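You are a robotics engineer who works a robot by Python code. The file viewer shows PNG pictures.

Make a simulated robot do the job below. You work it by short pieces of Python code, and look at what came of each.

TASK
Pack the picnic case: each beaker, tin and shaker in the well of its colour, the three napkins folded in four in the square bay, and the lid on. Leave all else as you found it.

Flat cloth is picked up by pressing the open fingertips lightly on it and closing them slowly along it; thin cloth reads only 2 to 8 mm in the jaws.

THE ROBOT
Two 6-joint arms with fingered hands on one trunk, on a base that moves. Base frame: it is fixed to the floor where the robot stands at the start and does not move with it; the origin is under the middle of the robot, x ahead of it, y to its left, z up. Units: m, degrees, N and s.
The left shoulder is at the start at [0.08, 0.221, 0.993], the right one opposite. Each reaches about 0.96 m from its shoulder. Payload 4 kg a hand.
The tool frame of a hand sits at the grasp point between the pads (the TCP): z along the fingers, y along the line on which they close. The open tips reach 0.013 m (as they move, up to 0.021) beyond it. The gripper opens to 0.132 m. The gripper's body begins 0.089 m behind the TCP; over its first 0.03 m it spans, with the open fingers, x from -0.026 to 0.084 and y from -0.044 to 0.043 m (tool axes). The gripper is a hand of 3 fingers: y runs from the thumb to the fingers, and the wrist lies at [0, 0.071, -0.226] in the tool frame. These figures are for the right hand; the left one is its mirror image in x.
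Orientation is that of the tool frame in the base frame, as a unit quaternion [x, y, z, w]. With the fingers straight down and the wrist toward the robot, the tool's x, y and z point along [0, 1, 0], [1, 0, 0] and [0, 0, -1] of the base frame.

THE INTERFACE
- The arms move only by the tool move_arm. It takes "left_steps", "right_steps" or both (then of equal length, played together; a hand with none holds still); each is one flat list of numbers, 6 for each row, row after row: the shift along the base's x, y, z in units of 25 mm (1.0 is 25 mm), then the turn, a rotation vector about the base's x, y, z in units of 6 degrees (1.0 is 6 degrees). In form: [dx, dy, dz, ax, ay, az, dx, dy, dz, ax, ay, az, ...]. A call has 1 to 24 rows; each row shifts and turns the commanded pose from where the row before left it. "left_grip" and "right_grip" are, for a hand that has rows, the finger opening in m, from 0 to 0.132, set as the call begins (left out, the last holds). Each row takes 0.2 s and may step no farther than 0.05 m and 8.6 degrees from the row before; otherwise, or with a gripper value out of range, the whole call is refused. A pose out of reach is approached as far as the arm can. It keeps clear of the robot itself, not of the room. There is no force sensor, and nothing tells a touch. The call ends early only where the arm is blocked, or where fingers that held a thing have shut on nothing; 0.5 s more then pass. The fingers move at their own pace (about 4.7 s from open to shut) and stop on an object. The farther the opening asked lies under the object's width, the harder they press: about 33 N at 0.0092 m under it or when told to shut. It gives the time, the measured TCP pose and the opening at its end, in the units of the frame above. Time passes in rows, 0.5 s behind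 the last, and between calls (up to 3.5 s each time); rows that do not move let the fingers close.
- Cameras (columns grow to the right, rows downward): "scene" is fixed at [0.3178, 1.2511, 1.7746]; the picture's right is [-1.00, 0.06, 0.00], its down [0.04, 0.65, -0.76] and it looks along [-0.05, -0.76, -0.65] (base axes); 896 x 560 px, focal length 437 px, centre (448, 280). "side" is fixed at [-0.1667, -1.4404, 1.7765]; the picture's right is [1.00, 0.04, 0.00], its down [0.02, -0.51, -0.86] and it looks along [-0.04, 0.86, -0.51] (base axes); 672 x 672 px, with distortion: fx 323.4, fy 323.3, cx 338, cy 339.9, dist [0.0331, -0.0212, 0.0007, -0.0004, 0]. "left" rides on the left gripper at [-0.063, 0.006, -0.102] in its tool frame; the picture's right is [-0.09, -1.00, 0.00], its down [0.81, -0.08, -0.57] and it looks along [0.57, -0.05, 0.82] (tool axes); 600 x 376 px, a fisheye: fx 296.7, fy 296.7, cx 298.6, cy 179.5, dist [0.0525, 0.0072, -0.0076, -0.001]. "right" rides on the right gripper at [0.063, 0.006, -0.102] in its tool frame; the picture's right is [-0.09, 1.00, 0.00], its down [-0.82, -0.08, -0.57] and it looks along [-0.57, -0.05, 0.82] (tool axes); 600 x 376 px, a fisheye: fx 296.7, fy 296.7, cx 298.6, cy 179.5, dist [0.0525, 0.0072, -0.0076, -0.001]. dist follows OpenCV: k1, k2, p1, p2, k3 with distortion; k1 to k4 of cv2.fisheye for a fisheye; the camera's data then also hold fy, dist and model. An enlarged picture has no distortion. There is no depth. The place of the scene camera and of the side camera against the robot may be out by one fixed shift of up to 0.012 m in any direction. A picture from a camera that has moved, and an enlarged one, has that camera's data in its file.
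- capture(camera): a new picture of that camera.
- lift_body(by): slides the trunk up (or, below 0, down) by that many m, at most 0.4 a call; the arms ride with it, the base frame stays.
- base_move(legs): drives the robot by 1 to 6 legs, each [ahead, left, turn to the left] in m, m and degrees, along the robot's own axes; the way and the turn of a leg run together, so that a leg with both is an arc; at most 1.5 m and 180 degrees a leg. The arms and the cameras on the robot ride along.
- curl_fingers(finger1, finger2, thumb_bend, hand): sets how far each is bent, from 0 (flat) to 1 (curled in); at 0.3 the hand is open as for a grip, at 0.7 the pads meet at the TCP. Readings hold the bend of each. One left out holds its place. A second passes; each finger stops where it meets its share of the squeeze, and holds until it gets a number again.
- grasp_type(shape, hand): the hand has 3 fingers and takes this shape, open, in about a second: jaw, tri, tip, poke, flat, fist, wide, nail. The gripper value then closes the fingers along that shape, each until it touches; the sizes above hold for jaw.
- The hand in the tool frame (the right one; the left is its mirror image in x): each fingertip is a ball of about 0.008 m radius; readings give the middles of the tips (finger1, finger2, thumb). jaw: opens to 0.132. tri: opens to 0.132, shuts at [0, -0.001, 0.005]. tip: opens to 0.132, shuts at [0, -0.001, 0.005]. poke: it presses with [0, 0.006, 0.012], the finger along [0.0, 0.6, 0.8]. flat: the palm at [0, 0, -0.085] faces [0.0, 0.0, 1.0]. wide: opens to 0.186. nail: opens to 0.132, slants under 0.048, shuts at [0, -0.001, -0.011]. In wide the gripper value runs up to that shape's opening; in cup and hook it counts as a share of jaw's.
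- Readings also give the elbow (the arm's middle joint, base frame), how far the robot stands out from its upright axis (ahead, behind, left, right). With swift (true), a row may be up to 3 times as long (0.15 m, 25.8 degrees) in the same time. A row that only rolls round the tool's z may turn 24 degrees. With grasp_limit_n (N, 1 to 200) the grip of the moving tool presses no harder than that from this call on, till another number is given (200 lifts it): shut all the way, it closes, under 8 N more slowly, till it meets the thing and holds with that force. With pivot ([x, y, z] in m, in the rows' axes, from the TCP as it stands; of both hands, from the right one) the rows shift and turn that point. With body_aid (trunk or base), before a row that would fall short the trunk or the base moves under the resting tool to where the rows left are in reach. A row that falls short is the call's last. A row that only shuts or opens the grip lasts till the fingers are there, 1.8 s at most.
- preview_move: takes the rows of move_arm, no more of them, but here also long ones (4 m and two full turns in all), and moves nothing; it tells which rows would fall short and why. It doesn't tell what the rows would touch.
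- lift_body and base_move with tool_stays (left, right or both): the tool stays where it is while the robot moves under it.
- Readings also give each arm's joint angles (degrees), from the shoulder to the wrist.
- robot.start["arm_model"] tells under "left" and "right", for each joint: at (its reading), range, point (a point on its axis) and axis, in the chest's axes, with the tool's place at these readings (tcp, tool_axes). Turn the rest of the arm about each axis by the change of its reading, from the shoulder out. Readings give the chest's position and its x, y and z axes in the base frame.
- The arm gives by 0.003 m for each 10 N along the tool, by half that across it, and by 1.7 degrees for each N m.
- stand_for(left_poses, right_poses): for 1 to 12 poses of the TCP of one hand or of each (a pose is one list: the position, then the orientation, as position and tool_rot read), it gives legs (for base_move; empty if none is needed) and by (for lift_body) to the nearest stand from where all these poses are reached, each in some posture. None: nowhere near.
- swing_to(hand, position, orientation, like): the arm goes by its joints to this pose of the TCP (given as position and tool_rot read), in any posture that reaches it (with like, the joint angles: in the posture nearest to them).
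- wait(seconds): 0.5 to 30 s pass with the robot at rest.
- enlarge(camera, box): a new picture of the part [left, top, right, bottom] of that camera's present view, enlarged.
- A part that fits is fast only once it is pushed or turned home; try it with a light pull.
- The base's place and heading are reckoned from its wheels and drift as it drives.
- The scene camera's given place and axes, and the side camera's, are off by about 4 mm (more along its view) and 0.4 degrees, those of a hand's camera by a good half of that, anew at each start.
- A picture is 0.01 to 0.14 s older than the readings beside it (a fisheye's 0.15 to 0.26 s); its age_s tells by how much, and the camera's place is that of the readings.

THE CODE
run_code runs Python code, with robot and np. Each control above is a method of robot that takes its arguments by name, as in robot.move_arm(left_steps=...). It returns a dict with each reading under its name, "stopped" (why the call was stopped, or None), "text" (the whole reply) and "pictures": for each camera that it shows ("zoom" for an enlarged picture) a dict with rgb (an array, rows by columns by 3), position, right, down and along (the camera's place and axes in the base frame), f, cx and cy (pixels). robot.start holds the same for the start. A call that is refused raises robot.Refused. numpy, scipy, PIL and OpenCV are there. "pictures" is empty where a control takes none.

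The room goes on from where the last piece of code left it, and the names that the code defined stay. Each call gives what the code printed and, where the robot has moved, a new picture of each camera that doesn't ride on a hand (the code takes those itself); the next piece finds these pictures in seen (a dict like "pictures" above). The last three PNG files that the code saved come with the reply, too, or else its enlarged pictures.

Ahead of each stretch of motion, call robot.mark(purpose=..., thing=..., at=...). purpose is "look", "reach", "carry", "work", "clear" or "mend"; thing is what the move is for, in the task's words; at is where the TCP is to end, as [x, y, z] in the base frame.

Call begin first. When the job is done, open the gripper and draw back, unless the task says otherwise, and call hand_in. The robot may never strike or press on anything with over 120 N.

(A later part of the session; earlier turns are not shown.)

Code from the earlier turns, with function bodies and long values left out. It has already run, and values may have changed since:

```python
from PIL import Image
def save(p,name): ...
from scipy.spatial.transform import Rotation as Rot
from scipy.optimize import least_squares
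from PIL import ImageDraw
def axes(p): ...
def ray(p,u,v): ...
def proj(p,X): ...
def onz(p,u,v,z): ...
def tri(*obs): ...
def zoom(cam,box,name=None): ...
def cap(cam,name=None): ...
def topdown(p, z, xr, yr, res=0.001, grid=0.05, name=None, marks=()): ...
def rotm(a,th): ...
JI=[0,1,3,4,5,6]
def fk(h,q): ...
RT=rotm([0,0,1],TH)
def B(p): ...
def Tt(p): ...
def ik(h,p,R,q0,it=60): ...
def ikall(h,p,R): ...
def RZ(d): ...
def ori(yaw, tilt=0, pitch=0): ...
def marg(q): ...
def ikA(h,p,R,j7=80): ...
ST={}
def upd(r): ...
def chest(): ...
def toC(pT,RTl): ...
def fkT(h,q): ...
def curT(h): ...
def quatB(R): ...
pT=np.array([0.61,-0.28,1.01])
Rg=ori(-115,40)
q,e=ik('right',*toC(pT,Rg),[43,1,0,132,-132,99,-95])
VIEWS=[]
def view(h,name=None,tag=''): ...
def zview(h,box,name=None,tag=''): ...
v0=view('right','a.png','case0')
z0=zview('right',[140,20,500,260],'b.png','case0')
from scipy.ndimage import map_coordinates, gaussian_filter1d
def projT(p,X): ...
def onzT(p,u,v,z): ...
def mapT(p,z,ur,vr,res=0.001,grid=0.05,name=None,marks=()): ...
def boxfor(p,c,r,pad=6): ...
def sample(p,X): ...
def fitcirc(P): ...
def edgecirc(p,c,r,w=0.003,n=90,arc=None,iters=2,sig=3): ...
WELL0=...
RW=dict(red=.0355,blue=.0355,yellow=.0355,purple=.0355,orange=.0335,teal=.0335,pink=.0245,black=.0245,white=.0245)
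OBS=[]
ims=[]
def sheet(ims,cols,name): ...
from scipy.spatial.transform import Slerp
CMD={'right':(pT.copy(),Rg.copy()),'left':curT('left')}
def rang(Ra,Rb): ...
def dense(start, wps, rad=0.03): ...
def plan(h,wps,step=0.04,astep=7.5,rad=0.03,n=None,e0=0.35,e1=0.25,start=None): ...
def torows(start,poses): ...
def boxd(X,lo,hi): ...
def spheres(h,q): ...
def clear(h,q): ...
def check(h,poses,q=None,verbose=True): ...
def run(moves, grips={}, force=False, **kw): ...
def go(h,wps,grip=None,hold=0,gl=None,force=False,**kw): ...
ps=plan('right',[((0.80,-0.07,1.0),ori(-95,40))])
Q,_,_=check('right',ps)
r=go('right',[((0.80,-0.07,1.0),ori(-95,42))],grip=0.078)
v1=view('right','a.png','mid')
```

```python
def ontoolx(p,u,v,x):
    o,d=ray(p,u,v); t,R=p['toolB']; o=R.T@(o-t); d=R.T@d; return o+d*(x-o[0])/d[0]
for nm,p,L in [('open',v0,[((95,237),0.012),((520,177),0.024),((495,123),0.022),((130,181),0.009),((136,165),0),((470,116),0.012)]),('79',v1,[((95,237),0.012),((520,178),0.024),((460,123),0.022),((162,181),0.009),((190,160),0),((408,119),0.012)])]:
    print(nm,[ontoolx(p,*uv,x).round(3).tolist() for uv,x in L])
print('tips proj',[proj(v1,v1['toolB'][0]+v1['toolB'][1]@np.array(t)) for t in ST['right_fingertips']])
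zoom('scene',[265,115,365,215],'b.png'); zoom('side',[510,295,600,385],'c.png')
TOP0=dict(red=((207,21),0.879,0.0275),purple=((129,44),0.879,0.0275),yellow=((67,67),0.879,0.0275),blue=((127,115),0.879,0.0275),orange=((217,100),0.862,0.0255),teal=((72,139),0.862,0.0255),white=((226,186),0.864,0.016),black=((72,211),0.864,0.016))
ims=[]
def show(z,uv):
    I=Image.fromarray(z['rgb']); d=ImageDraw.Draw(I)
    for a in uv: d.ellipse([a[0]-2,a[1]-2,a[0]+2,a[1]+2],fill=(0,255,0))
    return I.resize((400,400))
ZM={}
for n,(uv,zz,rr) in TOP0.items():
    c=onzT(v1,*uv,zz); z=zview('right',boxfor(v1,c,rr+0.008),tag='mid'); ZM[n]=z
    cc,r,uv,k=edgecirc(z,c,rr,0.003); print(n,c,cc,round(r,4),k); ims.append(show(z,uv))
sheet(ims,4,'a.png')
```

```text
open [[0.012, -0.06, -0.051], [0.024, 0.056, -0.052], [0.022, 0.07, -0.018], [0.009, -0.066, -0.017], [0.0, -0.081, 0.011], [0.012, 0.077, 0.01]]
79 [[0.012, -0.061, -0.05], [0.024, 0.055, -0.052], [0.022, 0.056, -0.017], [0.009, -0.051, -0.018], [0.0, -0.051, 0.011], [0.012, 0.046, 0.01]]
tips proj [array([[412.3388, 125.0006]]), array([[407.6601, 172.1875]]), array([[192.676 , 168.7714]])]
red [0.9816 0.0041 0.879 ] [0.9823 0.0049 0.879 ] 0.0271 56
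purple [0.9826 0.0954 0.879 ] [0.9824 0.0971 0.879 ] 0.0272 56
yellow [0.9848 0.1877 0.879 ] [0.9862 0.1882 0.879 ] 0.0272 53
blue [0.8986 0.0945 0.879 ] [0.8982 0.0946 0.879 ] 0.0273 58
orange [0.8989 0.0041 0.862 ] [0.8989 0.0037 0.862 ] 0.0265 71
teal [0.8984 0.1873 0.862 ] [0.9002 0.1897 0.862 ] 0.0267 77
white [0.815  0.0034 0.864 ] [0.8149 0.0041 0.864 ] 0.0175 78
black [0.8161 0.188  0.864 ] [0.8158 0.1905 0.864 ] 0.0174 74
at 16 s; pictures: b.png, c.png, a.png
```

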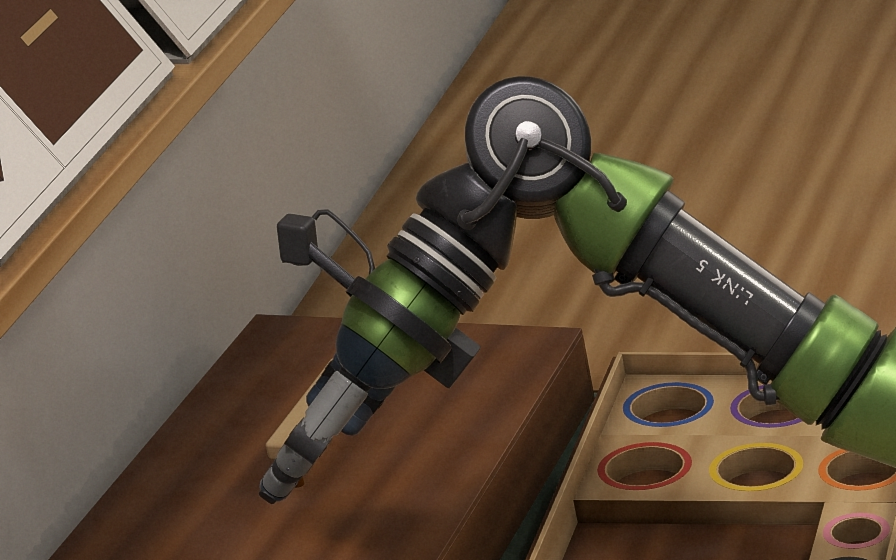

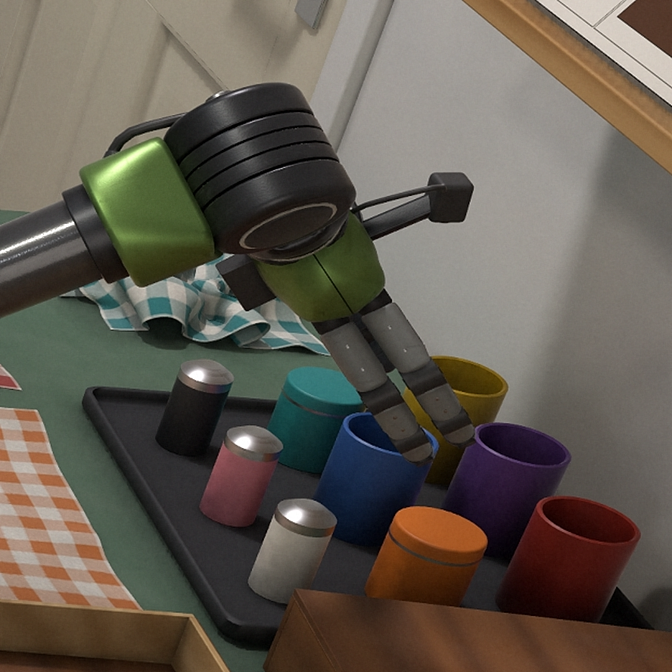

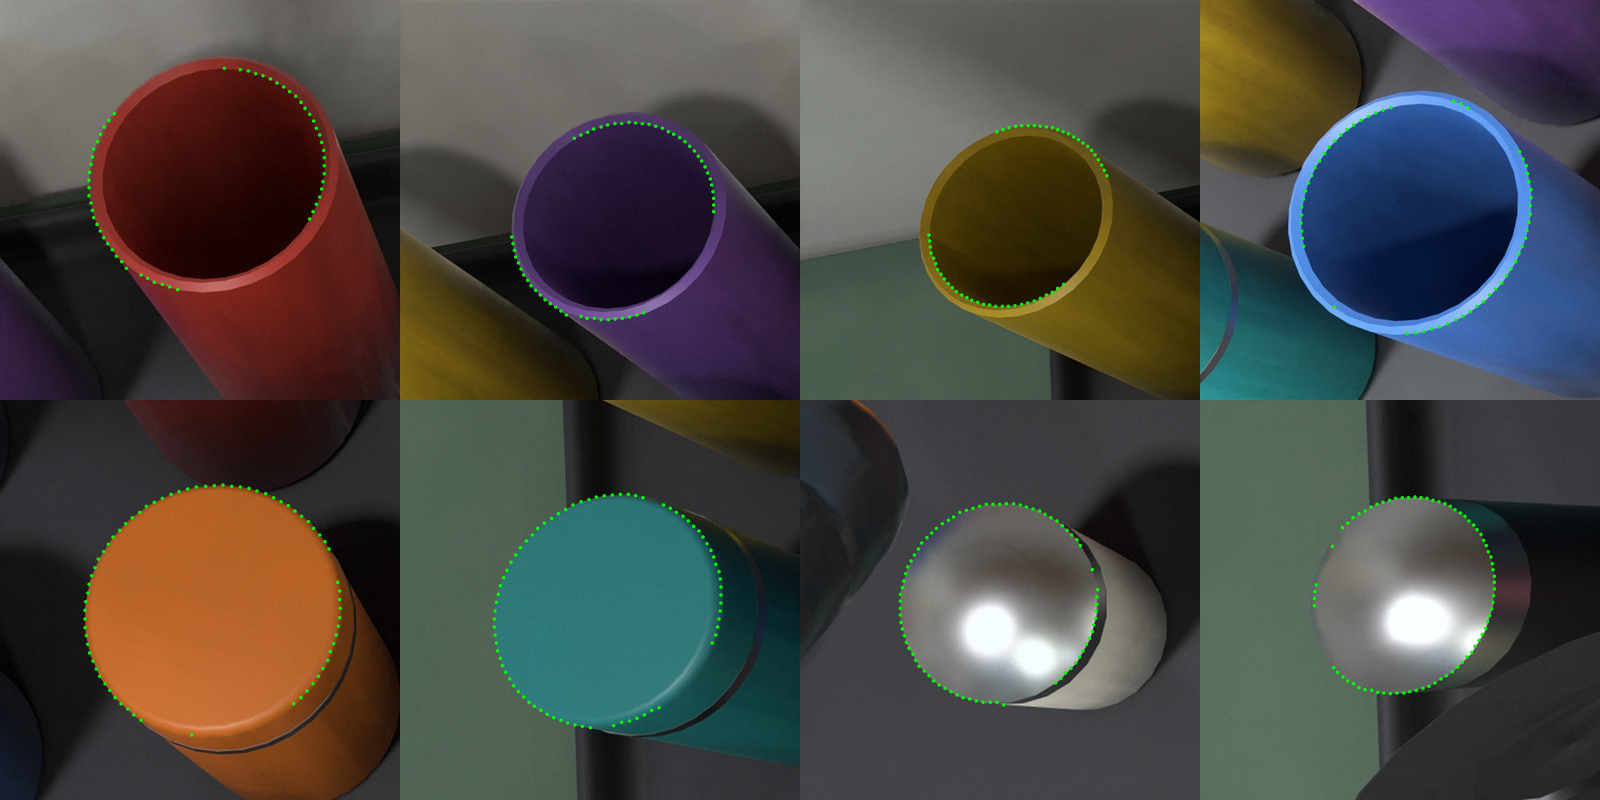

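```python
def edgecirc(p,c,r,w=0.003,n=90,arc=None,iters=3,sig=3,sign=0):
    c=np.array(c,float)
    for it in range(iters):
        a=np.linspace(0,2*np.pi,n,endpoint=False) if arc is None else np.radians(np.linspace(arc[0],arc[1],n))
        rr=np.arange(r-w,r+w,0.0001)
        D=np.stack([np.cos(a),np.sin(a),0*a],1)
        X=c+D[:,None,:]*rr[None,:,None]
        S=sample(p,X); g=gaussian_filter1d(S,sig,axis=1,order=1)
        G=np.linalg.norm(g,axis=2) if sign==0 else sign*g.sum(2)
        ok=~np.isnan(G).any(1); G=np.nan_to_num(G); k=G.argmax(1); ok&=(k>1)&(k<len(rr)-2)
        P=X[np.arange(len(a)),k][ok]
        x,res=fitcirc(P); c=np.array([x[0],x[1],c[2]]); r=x[2]; w=min(w,0.0012)
    good=np.abs(res)<0.0004
    return c,r,projT(p,P[good]),good.sum()
ims=[]
for n,(uv,zz,rr) in TOP0.items():
    c=onzT(v1,*uv,zz); z=ZM[n]
    if zz>0.87: cc,r,uv,k=edgecirc(z,c,0.0255,0.002,sign=1)
    else: cc,r,uv,k=edgecirc(z,c,rr+0.001,0.002)
    print(n,cc,round(r,4),k); ims.append(show(z,uv)); OBS.append(('t'+n,z,uv))
WELL={'red':(0.6717,-0.3438),'blue':(0.6726,-0.4394),'yellow':(0.5861,-0.3447),'purple':(0.5871,-0.4402),'orange':(0.5045,-0.3455),'teal':(0.5055,-0.441),'pink':(0.4965,-0.255),'black':(0.4959,-0.1947),'white':(0.4953,-0.1343)}
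for n in ('red','yellow','blue'):
    c=np.r_[WELL[n],0.828]; z=zview('right',boxfor(v1,c,0.045),tag='mid'); ZM['w'+n]=z
    ims.append(show(z,projT(z,c+0.0356*np.array([[np.cos(a),np.sin(a),0] for a in np.linspace(0,6.28,40)]))))
sheet(ims,4,'a.png')
R47=ori(-90,47)
r=go('right',[((0.945,0.004,0.925),R47)],grip=0.069)
print(ST['right_fingertips'])
v2=view('right','b.png','hred')
```

```text
red [0.9829 0.0032 0.879 ] 0.0256 90
purple [0.9838 0.0959 0.879 ] 0.0257 90
yellow [0.9847 0.1892 0.879 ] 0.0258 90
blue [0.8993 0.096  0.879 ] 0.0256 90
orange [0.8989 0.0037 0.862 ] 0.0265 81
teal [0.9001 0.1897 0.862 ] 0.0267 80
white [0.8149 0.0041 0.864 ] 0.0175 86
black [0.8158 0.1905 0.864 ] 0.0175 70
right 7 rows err 0.0000 marg 25 shelf/table/wall [0.047 0.129 0.097] q [   0.   33.   69. -134.   63. -114.] maxdq 8
  right at [0.9443 0.0048 0.9252] off [-0.7  0.8  0.2] 0.2 deg gap 0.0678 H 1.3428
[[0.0112, 0.042, 0.0054], [-0.0121, 0.0418, 0.0055], [-0.0004, -0.0417, 0.0046]]
at 18 s; pictures: scene, side, a.png, b.png
```

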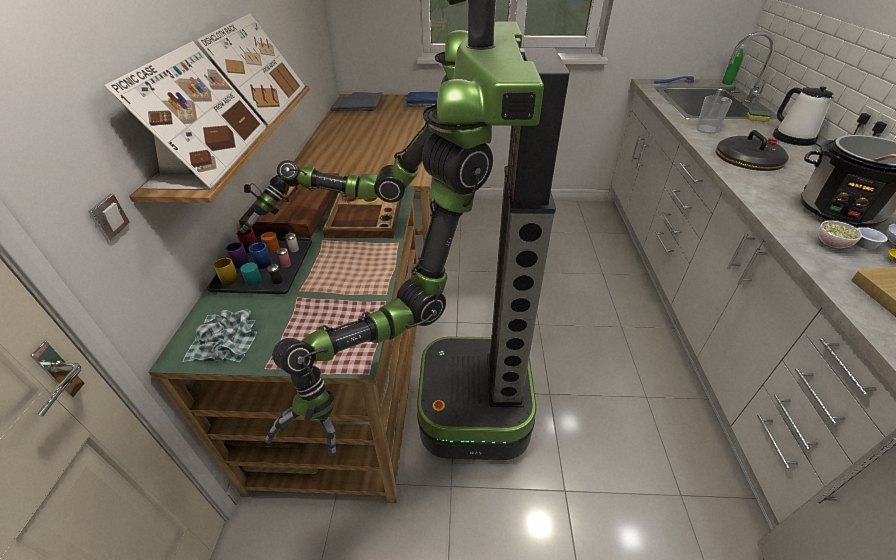

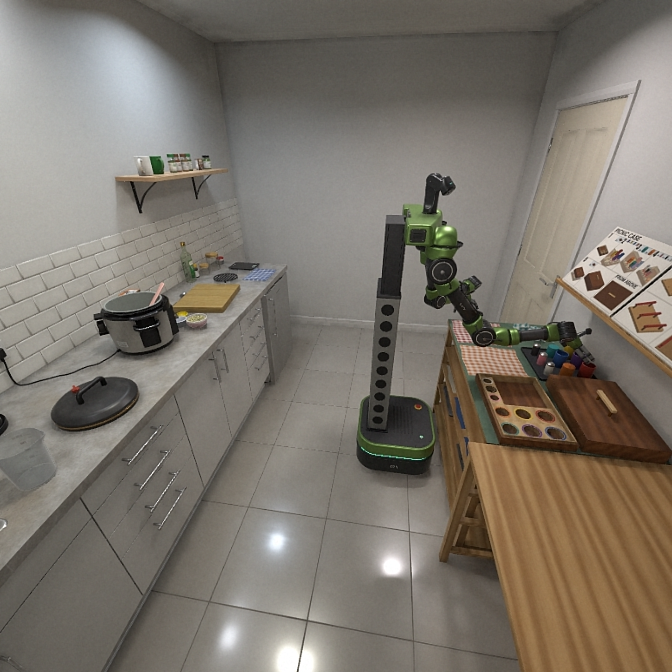

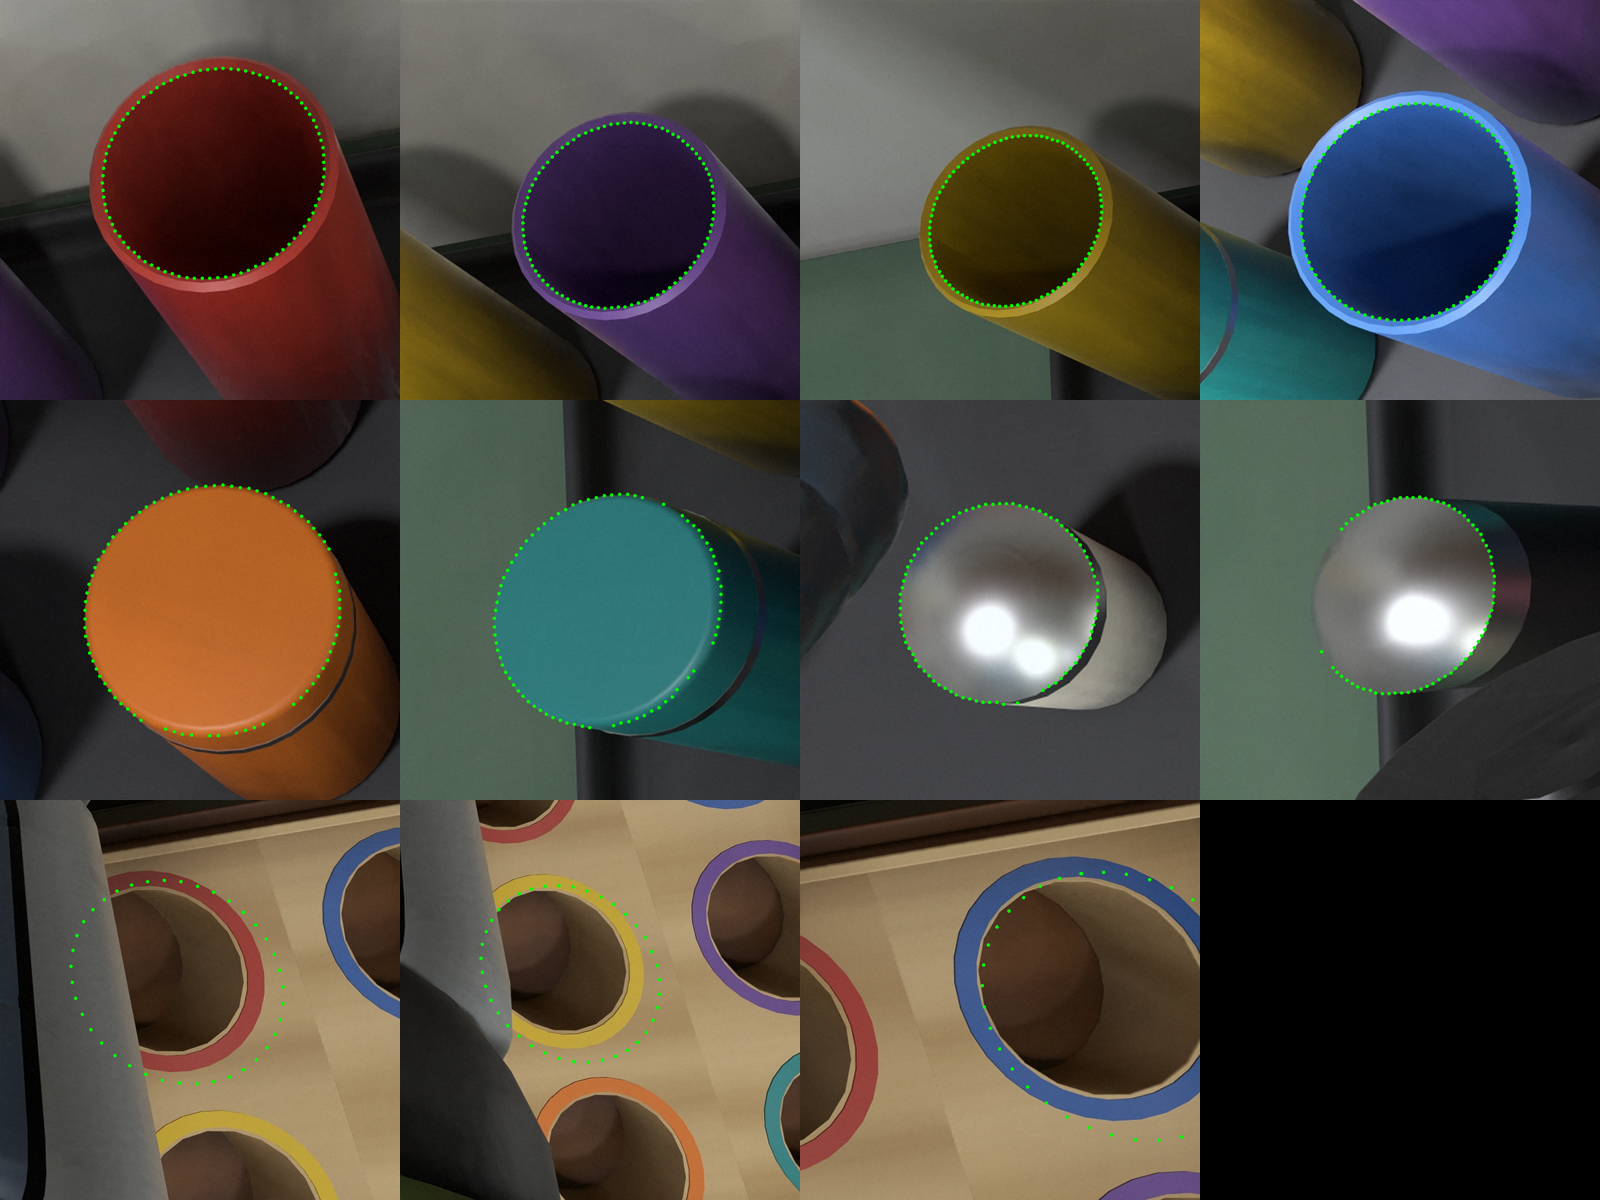

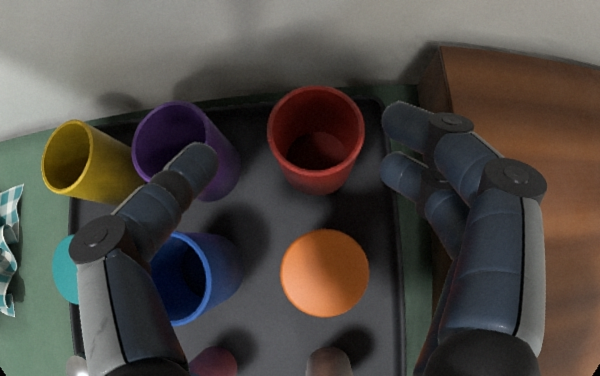

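```python
ims=[]
def hue_edge(z,c,r,w=0.002,arc=None,sign=0): return edgecirc(z,c,r,w,arc=arc,sign=sign)
for n,uv,zz,rr,sg,arc in [('red',(316,125),0.885,0.025,1,None),('orange',(325,273),0.868,0.0258,0,None),('yellow',(66,158),0.885,0.025,1,None),('purple',(167,145),0.885,0.025,1,(-40,130))]:
    c=onzT(v2,*uv,zz); z=zview('right',boxfor(v2,c,rr+0.009),tag='hred')
    cc,r,uv,k=edgecirc(z,c,rr,0.0018,sign=sg,arc=arc); print(n,cc,round(r,4),k); ims.append(show(z,uv)); OBS.append(('t'+n,z,uv))
for n,uvc,arc in [('blue',(1110-800,988-800),(-20,230)),('yellow',(565-400,961-800),(-230,20)),('red',(158,971-800),(-180,0))]:
    z=ZM['w'+n]; c=onzT(z,uvc[0]*1.5,uvc[1]*1.5,0.835)
    cc,r,uv,k=edgecirc(z,c,0.035,0.003,arc=arc); print(n,cc,round(r,4),k); ims.append(show(z,uv)); OBS.append(('w'+n,z,uv))
sheet(ims,4,'a.png')
CAL={'right':np.zeros(6),'left':np.zeros(6)}
def corr(p,x=None):
    if 'h' not in p or p.get('cor'): return p
    x=CAL[p['h']] if x is None else x
    t,R=p['toolB']; q=dict(p); dR=R@Rot.from_rotvec(x[3:]).as_matrix()@R.T
    q['position']=np.array(p['position'])+R@x[:3]
    for k in ('right','down','along'): q[k]=dR@np.array(p[k])
    q['cor']=True
    return q
def raysT(p,uv):
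    uv=np.array(uv); d=np.stack([(uv[:,0]-p['cx'])/p['f'],(uv[:,1]-p['cy'])/p['f'],np.ones(len(uv))],1)@axes(p).T
    return Tt(p['position']),d@RT
GRP=lambda n:(n[0]+('b' if n[1:] in('red','blue','yellow','purple') else 't' if n[1:] in('orange','teal') else 's'))
def bundle():
    names=sorted({o[0] for o in OBS}); zg=['w','tb','tt','ts']; rg=sorted({GRP(n) for n in names})
    Z0=dict(w=0.835,tb=0.885,tt=0.868,ts=0.87); R0=dict(wb=.035,wt=.033,ws=.024,tb=.025,tt=.026,ts=.017)
    zk=lambda n:'w' if n[0]=='w' else GRP(n)
    x0=list(CAL['right'])+[Z0[k] for k in zg]+[R0[k] for k in rg]
    for n in names:
        o=[a for a in OBS if a[0]==n][0]; O,D=raysT(o[1],o[2]); P=O+D*((Z0[zk(n)]-O[2])/D[:,2:]); x0+=list(fitcirc(P)[0][:2])
    b=6+len(zg)+len(rg)
    def res(x,per=False):
        out=[x[:3]/0.0025,x[3:6]/np.radians(0.25),[(x[9]-x[8]-0.002)/0.003]]; L=[]
        for n,p,uv in OBS:
            O,D=raysT(corr(p,x[:6]),uv); z=x[6+zg.index(zk(n))]; P=O+D*((z-O[2])/D[:,2:]); i=b+2*names.index(n)
            e=np.linalg.norm(P[:,:2]-x[i:i+2],axis=1)-x[6+len(zg)+rg.index(GRP(n))]
            out.append(e/0.0004/np.sqrt(len(e)/3)); L.append((n,p['tag'],round(float(np.sqrt((e**2).mean())*1000),2)))
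        return L if per else np.concatenate(out)
    s=least_squares(res,x0,x_scale=0.001,loss='soft_l1'); x=s.x; CAL['right']=x[:6]
    sd=np.sqrt(np.diag(np.linalg.inv(s.jac.T@s.jac)))
    print('cal mm',x[:3]*1000,'deg',np.degrees(x[3:6]),'sd',sd[:3]*1000,np.degrees(sd[3:6]))
    print('z',dict(zip(zg,x[6:10].round(4))),'sd',sd[6:10],'r',dict(zip(rg,x[10:b].round(4))))
    print(res(x,True))
    POS={n:np.r_[x[b+2*i:b+2*i+2],x[6+zg.index(zk(n))]] for i,n in enumerate(names)}
    for n in names: print(n,POS[n])
    return POS
POS=bundle()
```

```text
red [ 0.9758 -0.0037  0.885 ] 0.0256 63
orange [ 0.8937 -0.0022  0.868 ] 0.0257 90
yellow [0.9767 0.1753 0.885 ] 0.0247 90
purple [0.9758 0.0862 0.885 ] 0.0246 90
blue [ 0.6807 -0.4244  0.835 ] 0.0344 81
yellow [ 0.5964 -0.3336  0.835 ] 0.0345 88
red [ 0.6788 -0.3326  0.835 ] 0.0345 90
cal mm [ 3.0567 10.1975  6.4184] deg [-1.1065 -0.223   0.4184] sd [4.8562 3.7709 5.4479] [0.1514 0.1528 0.2185]
z {'w': np.float64(0.8168), 'tb': np.float64(0.8836), 'tt': np.float64(0.8672), 'ts': np.float64(0.8692)} sd [0.007  0.0065 0.0064 0.0071] r {'tb': np.float64(0.0246), 'ts': np.float64(0.0168), 'tt': np.float64(0.0255), 'wb': np.float64(0.0368), 'ws': np.float64(0.0253), 'wt': np.float64(0.0348)}
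[('wred', 'case0', 0.22), ('wblue', 'case0', 0.23), ('wyellow', 'case0', 0.2), ('wpurple', 'case0', 0.21), ('worange', 'case0', 0.09), ('wpink', 'case0', 0.07), ('wblack', 'case0', 0.08), ('wwhite', 'case0', 0.12), ('tred', 'mid', 0.15), ('tpurple', 'mid', 0.14), ('tyellow', 'mid', 0.44), ('tblue', 'mid', 0.08), ('torange', 'mid', 0.36), ('tteal', 'mid', 0.16), ('twhite', 'mid', 0.09), ('tblack', 'mid', 0.07), ('tred', 'hred', 0.87), ('torange', 'hred', 0.35), ('tyellow', 'hred', 0.61), ('tpurple', 'hred', 0.15), ('wblue', 'mid', 0.21), ('wyellow', 'mid', 0.23), ('wred', 'mid', 0.11)]
tblack [0.8234 0.1662 0.8692]
tblue [0.9021 0.0744 0.8836]
torange [ 0.9001 -0.0138  0.8672]
tpurple [0.9828 0.0724 0.8836]
tred [ 0.9812 -0.0163  0.8836]
tteal [0.9041 0.1634 0.8672]
twhite [ 0.8195 -0.0122  0.8692]
tyellow [0.9849 0.1606 0.8836]
wblack [ 0.4938 -0.2049  0.8168]
wblue [ 0.6712 -0.4598  0.8168]
worange [ 0.4995 -0.3603  0.8168]
wpink [ 0.4932 -0.2669  0.8168]
wpurple [ 0.5829 -0.4595  0.8168]
wred [ 0.6715 -0.3613  0.8168]
wwhite [ 0.4944 -0.143   0.8168]
wyellow [ 0.5835 -0.361   0.8168]
at 18 s; pictures: a.png
```

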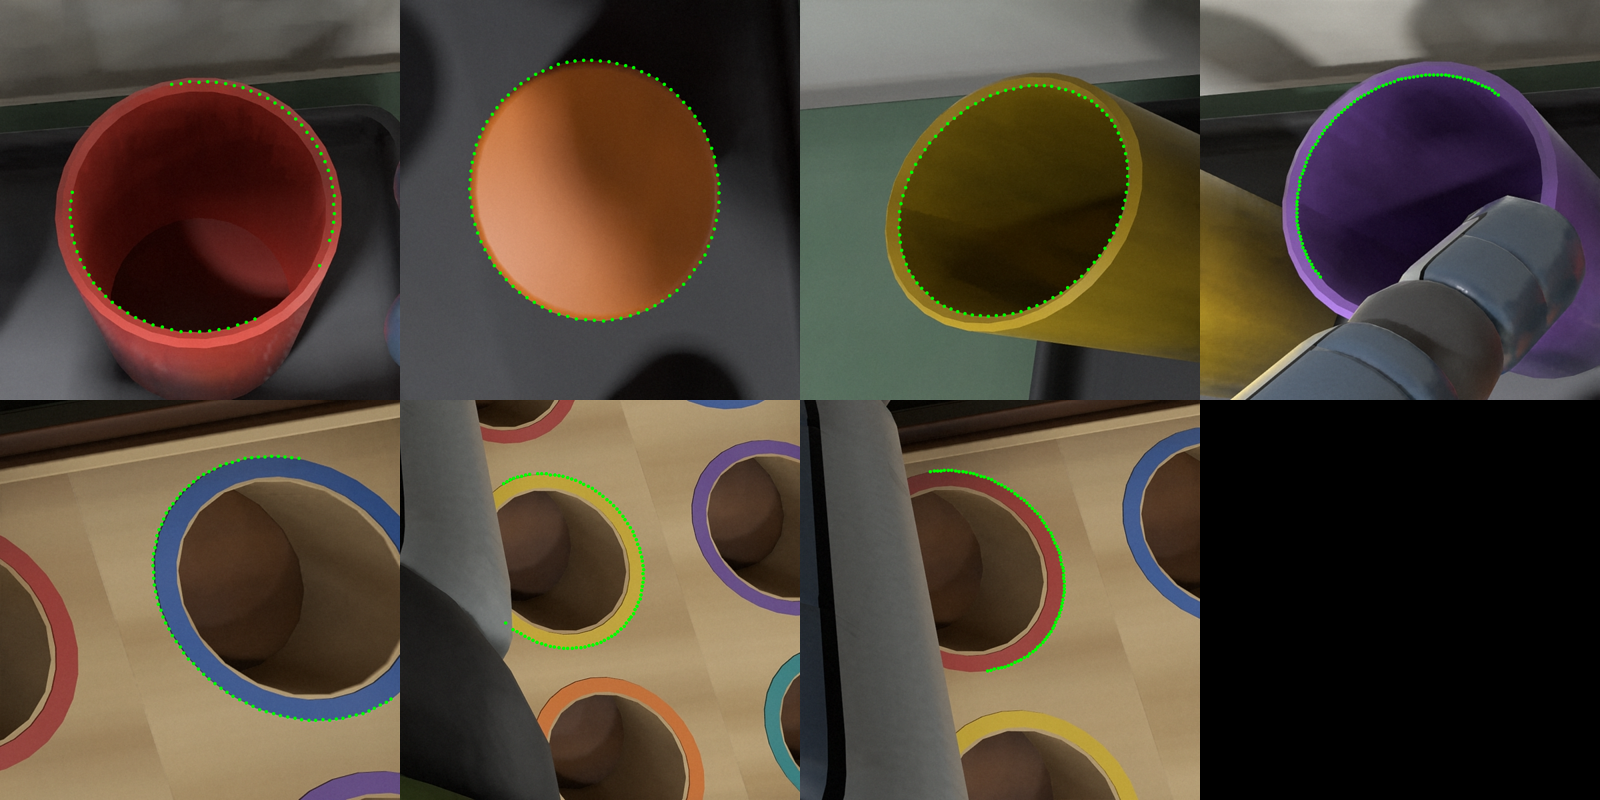

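```python
i=[k for k,o in enumerate(OBS) if o[0]=='tred' and o[1]['tag']=='hred'][0]
z=OBS[i][1]; c=onzT(z,199*1.5,211*1.5,0.885); cc,r,uv,k=edgecirc(z,c,0.0247,0.001,sign=1); print(cc,r,k); OBS[i]=('tred',z,uv)
for p in (v0,z0,v1,ZM['red'],v2,z):
    t,R=p['toolB']; print(p['tag'],R.T@(p['position']-t),R.T@p['along'],R.T@p['right'])
def corr(p,x=None,dv=None):
    if 'h' not in p or p.get('cor'): return p
    x=CAL[p['h']] if x is None else x
    if dv is not None: x=x+dv
    t,R=p['toolB']; q=dict(p); dR=R@Rot.from_rotvec(x[3:]).as_matrix()@R.T
    q['position']=np.array(p['position'])+R@x[:3]
    for k in ('right','down','along'): q[k]=dR@np.array(p[k])
    q['cor']=True
    return q
EXTRA=[]
def bundle(sr=0.5,verbose=True):
    names=sorted({o[0] for o in OBS}); zg=['w','tb','tt','ts']; rg=sorted({GRP(n) for n in names}); tags=sorted({o[1]['tag'] for o in OBS})
    Z0=dict(w=0.83,tb=0.882,tt=0.866,ts=0.868); R0=dict(wb=.035,wt=.033,ws=.024,tb=.025,tt=.026,ts=.017)
    zk=lambda n:'w' if n[0]=='w' else GRP(n)
    x0=[0]*6+[Z0[k] for k in zg]+[R0[k] for k in rg]
    for n in names:
        o=[a for a in OBS if a[0]==n][0]; O,D=raysT(o[1],o[2]); P=O+D*((Z0[zk(n)]-O[2])/D[:,2:]); x0+=list(fitcirc(P)[0][:2])
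    b=6+len(zg)+len(rg); bv=len(x0); x0+=[0]*6*len(tags)
    def res(x,per=False):
        V=x[bv:].reshape(-1,6)
        out=[x[:3]/0.0025,x[3:6]/np.radians(sr),[(x[9]-x[8]-0.002)/0.003,(x[7]-x[6]-0.0515)/0.002,(x[7]-x[8]-0.017)/0.002],(V[:,:3]/0.0005).ravel(),(V[:,3:]/np.radians(0.12)).ravel()]; L=[]
        for n,p,uv in OBS:
            O,D=raysT(corr(p,x[:6],V[tags.index(p['tag'])]),uv[::3]); z=x[6+zg.index(zk(n))]; P=O+D*((z-O[2])/D[:,2:]); i=b+2*names.index(n)
            e=np.linalg.norm(P[:,:2]-x[i:i+2],axis=1)-x[6+len(zg)+rg.index(GRP(n))]
            out.append(e/0.00025/np.sqrt(len(e)/3)); L.append((n,p['tag'],round(float(np.sqrt((e**2).mean())*1000),2)))
        for f in EXTRA: out.append(f(x[:6]))
        return L if per else np.concatenate(out)
    s=least_squares(res,x0,x_scale=0.001); x=s.x; CAL['right']=x[:6]
    sd=np.sqrt(np.diag(np.linalg.inv(s.jac.T@s.jac)))
    print('cost %.1f'%s.cost,'cal mm',x[:3]*1000,'deg',np.degrees(x[3:6]),'sd',sd[:3]*1000,np.degrees(sd[3:6]))
    print('z',x[6:10],'sd',sd[6:10],'r',rg,x[10:b])
    POS={n:np.r_[x[b+2*i:b+2*i+2],x[6+zg.index(zk(n))]] for i,n in enumerate(names)}
    if verbose:
        V=x[bv:].reshape(-1,6)
        for t,v in zip(tags,V): print(t,(v[:3]*1000).round(1),np.degrees(v[3:]).round(2))
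        print([a for a in res(x,True) if a[2]>0.15])
        print({n:POS[n][:2].round(4).tolist() for n in names})
    return POS
POS=bundle()
zf=zview('right',[170,80,450,220],tag='hred')
I=Image.fromarray(zf['rgb']).resize((1200,1200)); d=ImageDraw.Draw(I)
for t in ST['right_fingertips']:
    X=zf['toolB'][0]+zf['toolB'][1]@np.array(t); u,v=proj(zf,X)[0]*2; rr=2*0.008*zf['f']/((X-zf['position'])@zf['along']); d.ellipse([u-rr,v-rr,u+rr,v+rr],outline=(0,255,0))
I.save('a.png')
```

```text
[ 0.9749 -0.0029  0.885 ] 0.024621443941929173 90
case0 [ 0.0633  0.0051 -0.1023] [-0.5726 -0.0543  0.818 ] [-0.0913  0.9958  0.0022]
case0 [ 0.0633  0.0051 -0.1023] [-0.5726 -0.0543  0.818 ] [-0.0913  0.9958  0.0022]
mid [ 0.0636  0.005  -0.1019] [-0.5729 -0.0535  0.8179] [-0.0928  0.9956  0.0001]
mid [ 0.0636  0.005  -0.1019] [-0.5729 -0.0535  0.8179] [-0.0928  0.9956  0.0001]
hred [ 0.0635  0.0049 -0.102 ] [-0.5718 -0.0532  0.8186] [-0.0919  0.9958  0.0006]
hred [ 0.0635  0.0049 -0.102 ] [-0.5718 -0.0532  0.8186] [-0.0919  0.9958  0.0006]
cost 17.1 cal mm [-1.565  -0.1375 -0.3955] deg [-0.3954 -0.1977  0.0361] sd [2.3607 2.3379 2.385 ] [0.1737 0.1471 0.1688]
z [0.8272 0.883  0.8673 0.8693] sd [0.0029 0.0028 0.0028 0.0041] r ['tb', 'ts', 'tt', 'wb', 'ws', 'wt'] [0.0247 0.0169 0.0256 0.0357 0.0247 0.0338]
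case0 [ 0.1 -0.3 -0. ] [ 0.16  0.02 -0.03]
hred [ 0.4 -0.4  0.2] [0.13 0.09 0.02]
mid [-0.5  0.6 -0.1] [-0.31 -0.12  0.01]
[('wpurple', 'case0', 0.2), ('tteal', 'mid', 0.16), ('wyellow', 'mid', 0.17)]
{'tblack': [0.8133, 0.1791], 'tblue': [0.8937, 0.0877], 'torange': [0.8924, -0.0021], 'tpurple': [0.9752, 0.0865], 'tred': [0.9741, -0.0031], 'tteal': [0.8945, 0.177], 'twhite': [0.811, -0.0007], 'tyellow': [0.9764, 0.176], 'wblack': [0.4937, -0.1938], 'wblue': [0.67, -0.439], 'worange': [0.5018, -0.3449], 'wpink': [0.4941, -0.2542], 'wpurple': [0.5844, -0.44], 'wred': [0.6691, -0.3434], 'wwhite': [0.4932, -0.1333], 'wyellow': [0.5836, -0.3443]}
at 18 s; pictures: a.png
```

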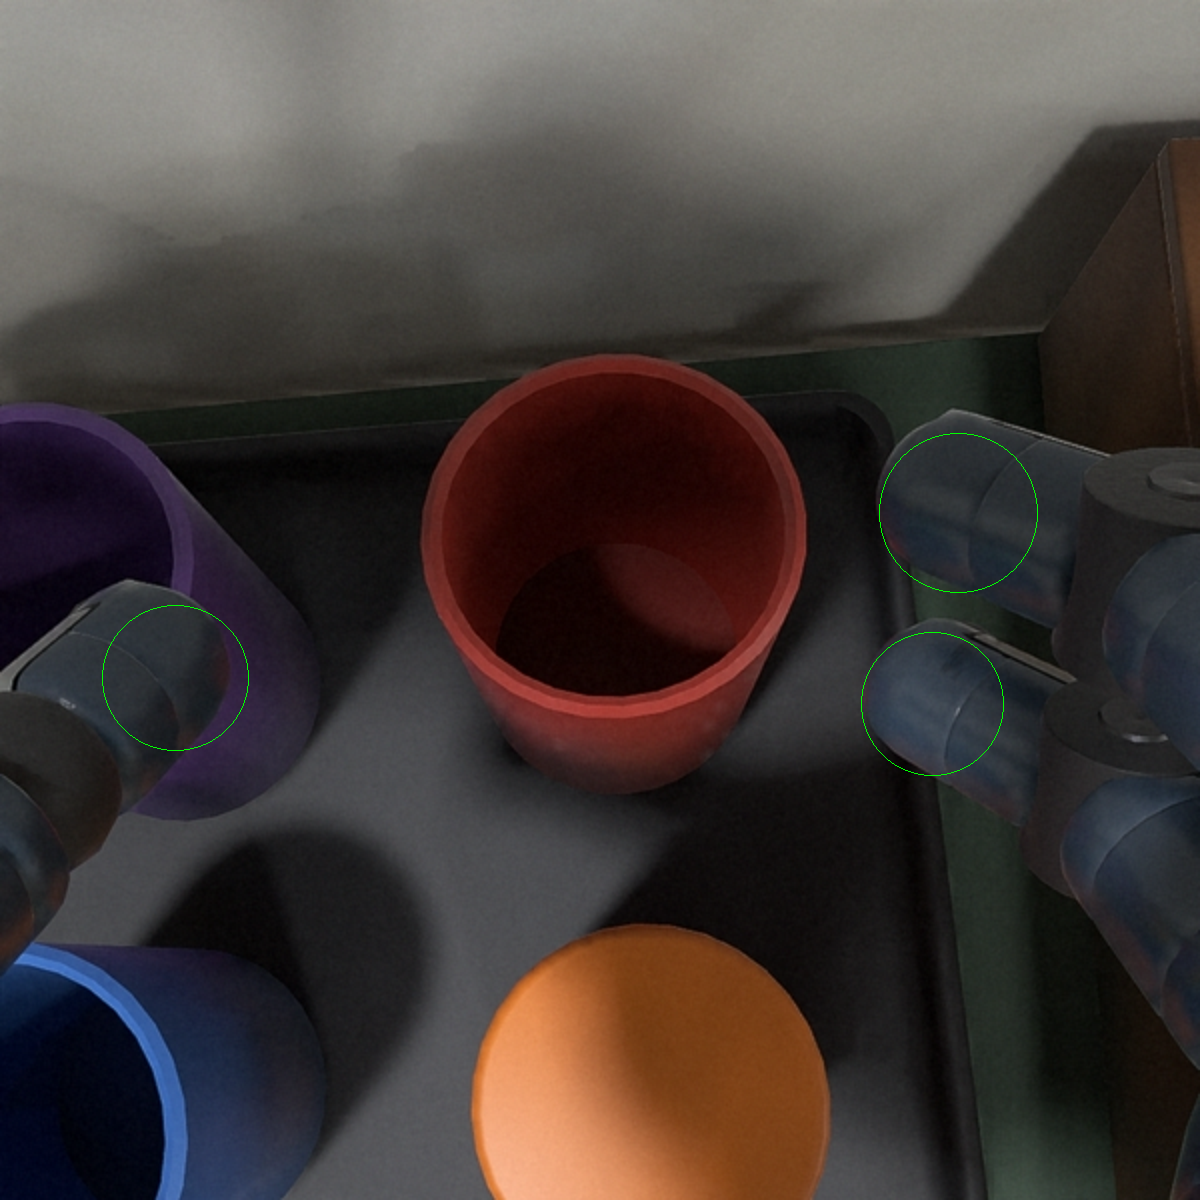

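```python
def grip(h,g,gl=None,n=1):
    hs=[h] if isinstance(h,str) else h
    a={}
    for k in hs: a[k+'_steps']=[0.0]*6*n; a[k+'_grip']=g
    if gl: a['grasp_limit_n']=gl
    r=upd(robot.move_arm(**a))
    for k in hs: print(' ',k,'gap',ST[k+'_finger_gap'],ST[k+'_fingertips'],'off',((curT(k)[0]-CMD[k][0])*1000).round(1))
    return r
def tcpfor(c,R): return np.array(c,float)-R@np.array([0,0,0.005])
tg=tcpfor([0.9741,-0.0035,0.866],R47)
robot.mark(purpose='reach',thing='red beaker',at=B(tg).tolist())
go('right',[(tg+[-0.004,0,0.035],R47),(tg,R47)],step=0.025,rad=0.02)
grip('right',0.0,12)
v3=view('right','a.png','gred')
```

```text
right 5 rows err 0.0000 marg 31 shelf/table/wall [0.047 0.105 0.072] q [   1.   38.   50. -128.   55. -126.] maxdq 6
  right at [ 0.9705 -0.0034  0.8696] off [0.  0.1 0.2] 0.2 deg gap 0.0678 H 1.3428
  right gap 0.0495 [[0.012, 0.0335, 0.0043], [-0.0123, 0.0325, 0.0057], [0.001, -0.0331, 0.0034]] off [-0.1  0.2 -0. ]
at 21 s; pictures: scene, side, a.png
```

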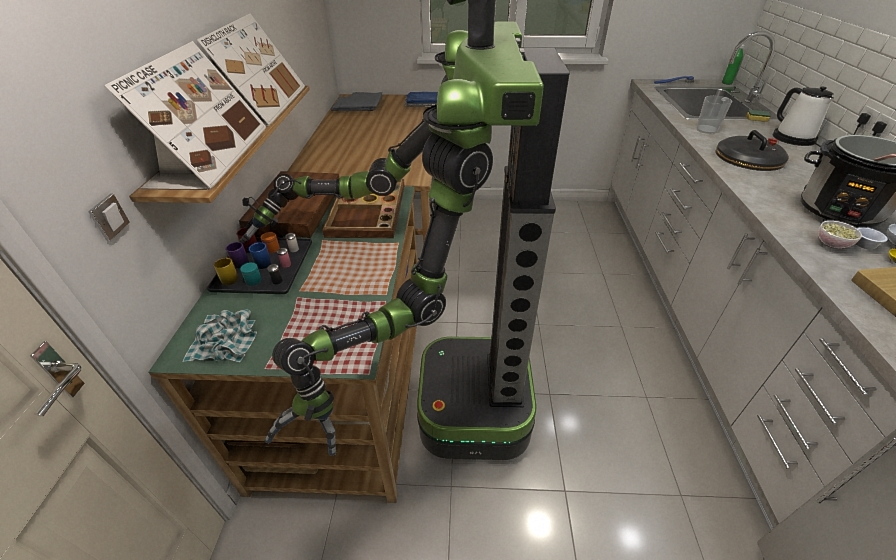

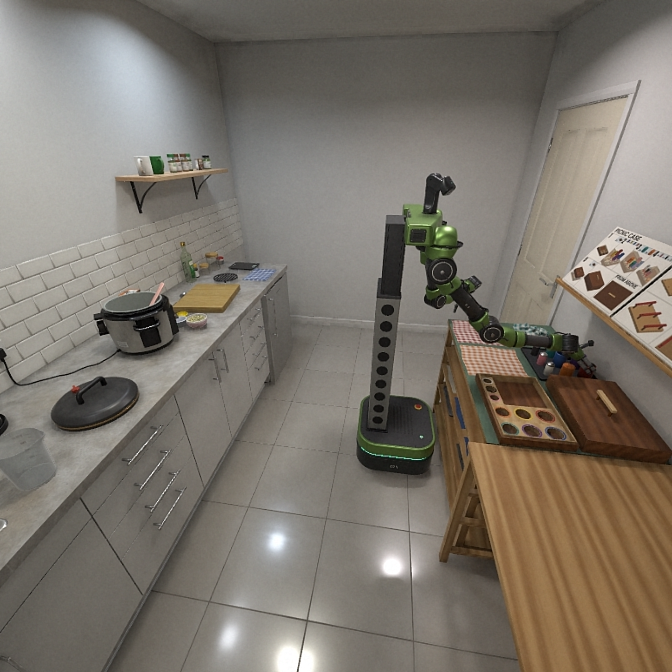

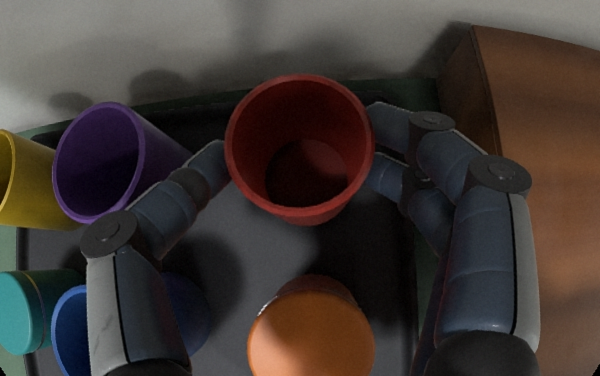

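```python
def addobs(v,key,c,r,sign=0,arc=None,w=0.0015,add=True):
    vc=corr(v); z=zview('right',boxfor(vc,c,r+0.008),tag=v['tag'])
    cc,rr,uv,k=edgecirc(corr(z),c,r,w,sign=sign,arc=arc); print(key,cc,round(rr,4),k)
    if add and k>30: OBS.append((key,z,uv))
    return cc,rr,show(z,uv),z
ims=[]
a=addobs(v3,'tred',POS['tred'],0.0247,1,add=False,w=0.0018); ims.append(a[2]); zr=a[3]; save(zr,'b.png')
ims.append(addobs(v3,'tpurple',POS['tpurple'],0.0247,1)[2])
ims.append(addobs(v3,'torange',POS['torange'],0.0256,0,arc=(-120,120))[2])
for zz in (0.806,0.81):
    cc,rr,uv,k=edgecirc(corr(zr),np.r_[a[0][:2],zz],0.0247,0.004,sign=1,arc=(-75,75)); print(cc,rr,k)
ims.append(show(zr,uv))
sheet(ims,4,'a.png')
POS=bundle()
```

```text
tred [ 0.9737 -0.0041  0.883 ] 0.0247 90
tpurple [0.9748 0.0853 0.883 ] 0.0246 90
torange [ 0.892  -0.0025  0.8673] 0.0256 70
[ 0.9768 -0.0023  0.806 ] 0.023346574513156096 65
[ 0.9734 -0.0052  0.81  ] 0.026417486397838617 57
cost 19.0 cal mm [-1.4206  0.3769  0.0167] deg [-0.3976 -0.2264  0.0606] sd [2.3528 2.2872 2.3434] [0.1588 0.1413 0.1598]
z [0.8269 0.8824 0.867  0.8691] sd [0.0029 0.0027 0.0027 0.004 ] r ['tb', 'ts', 'tt', 'wb', 'ws', 'wt'] [0.0248 0.0169 0.0256 0.0357 0.0247 0.0338]
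case0 [ 0.1 -0.3 -0.1] [ 0.16  0.02 -0.04]
gred [ 0.3 -0.2 -0.1] [0.07 0.04 0.01]
hred [ 0.2 -0.2  0.2] [0.08 0.06 0.02]
mid [-0.7  0.7 -0.1] [-0.33 -0.13  0.02]
[('wpurple', 'case0', 0.2), ('tteal', 'mid', 0.16), ('wyellow', 'mid', 0.18), ('torange', 'gred', 0.17)]
{'tblack': [0.8135, 0.1784], 'tblue': [0.8941, 0.0871], 'torange': [0.8925, -0.0027], 'tpurple': [0.9756, 0.0859], 'tred': [0.9744, -0.0038], 'tteal': [0.8947, 0.1761], 'twhite': [0.8112, -0.0014], 'tyellow': [0.9768, 0.1754], 'wblack': [0.4936, -0.1942], 'wblue': [0.6699, -0.4396], 'worange': [0.5017, -0.3454], 'wpink': [0.494, -0.2547], 'wpurple': [0.5842, -0.4405], 'wred': [0.669, -0.344], 'wwhite': [0.4931, -0.1336], 'wyellow': [0.5834, -0.3448]}
at 21 s; pictures: b.png, a.png
```

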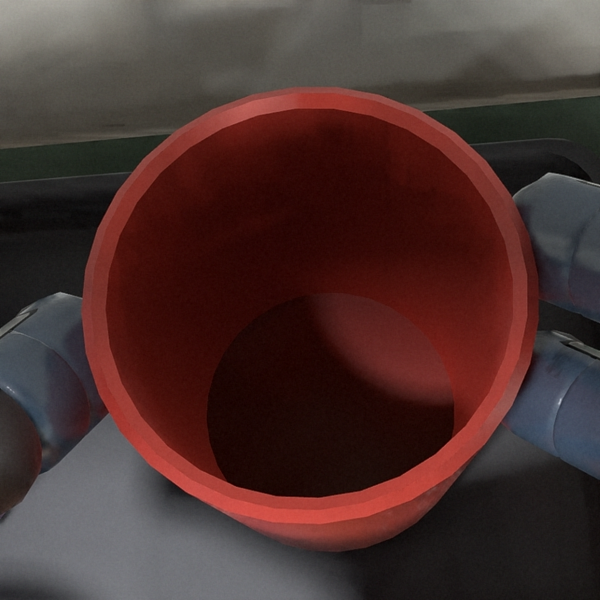

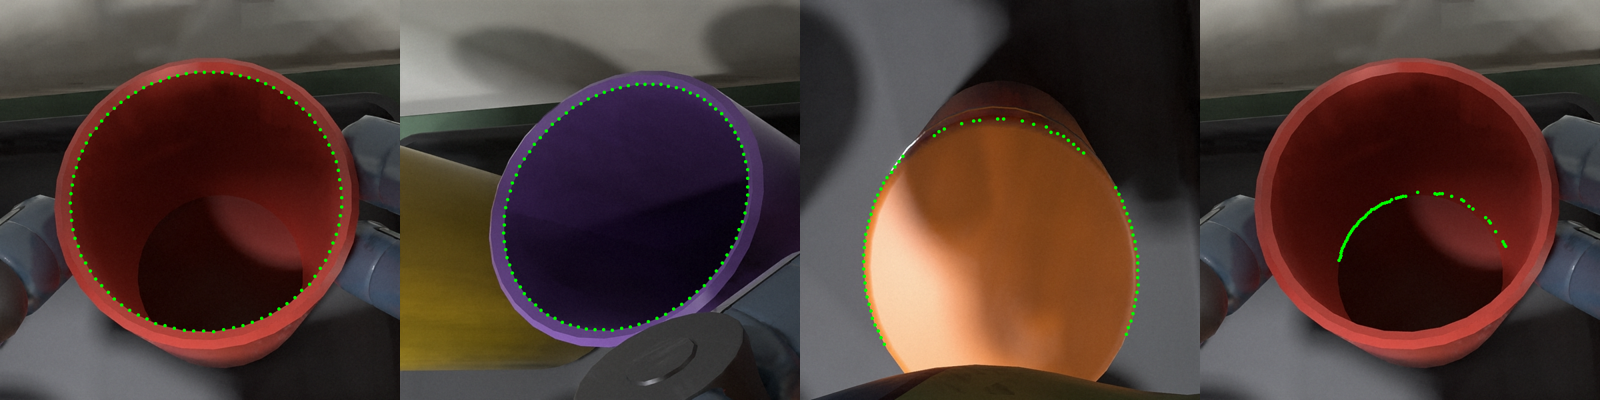

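```python
ZG=0.866
def above(n,R,z): return tcpfor([POS['w'+n][0],POS['w'+n][1],z],R)
Rw=ori(-128,47)
hv=above('red',Rw,ZG+0.034)
robot.mark(purpose='carry',thing='red beaker',at=B(above('red',Rw,ZG+0.002)).tolist())
go('right',[(tg+[-0.002,0,0.078],R47,0.02),((0.88,-0.075,0.965),ori(-100,47),0.08),(hv+[0.01,0.01,0.05],Rw,0.04),(hv,Rw)])
v4=view('right','a.png','wred')
zview('right',[170,50,450,330],'b.png','wred');
```

```text
right 17 rows err 0.0000 marg 22 shelf/table/wall [0.022 0.122 0.072] q [  38.   -1.  112. -137.   71. -107.] maxdq 10
  right at [ 0.6662 -0.3416  0.9037] off [-0.   0.1  0.3] 0.2 deg gap 0.0493 H 1.3428
at 25 s; pictures: scene, side, a.png, b.png
```

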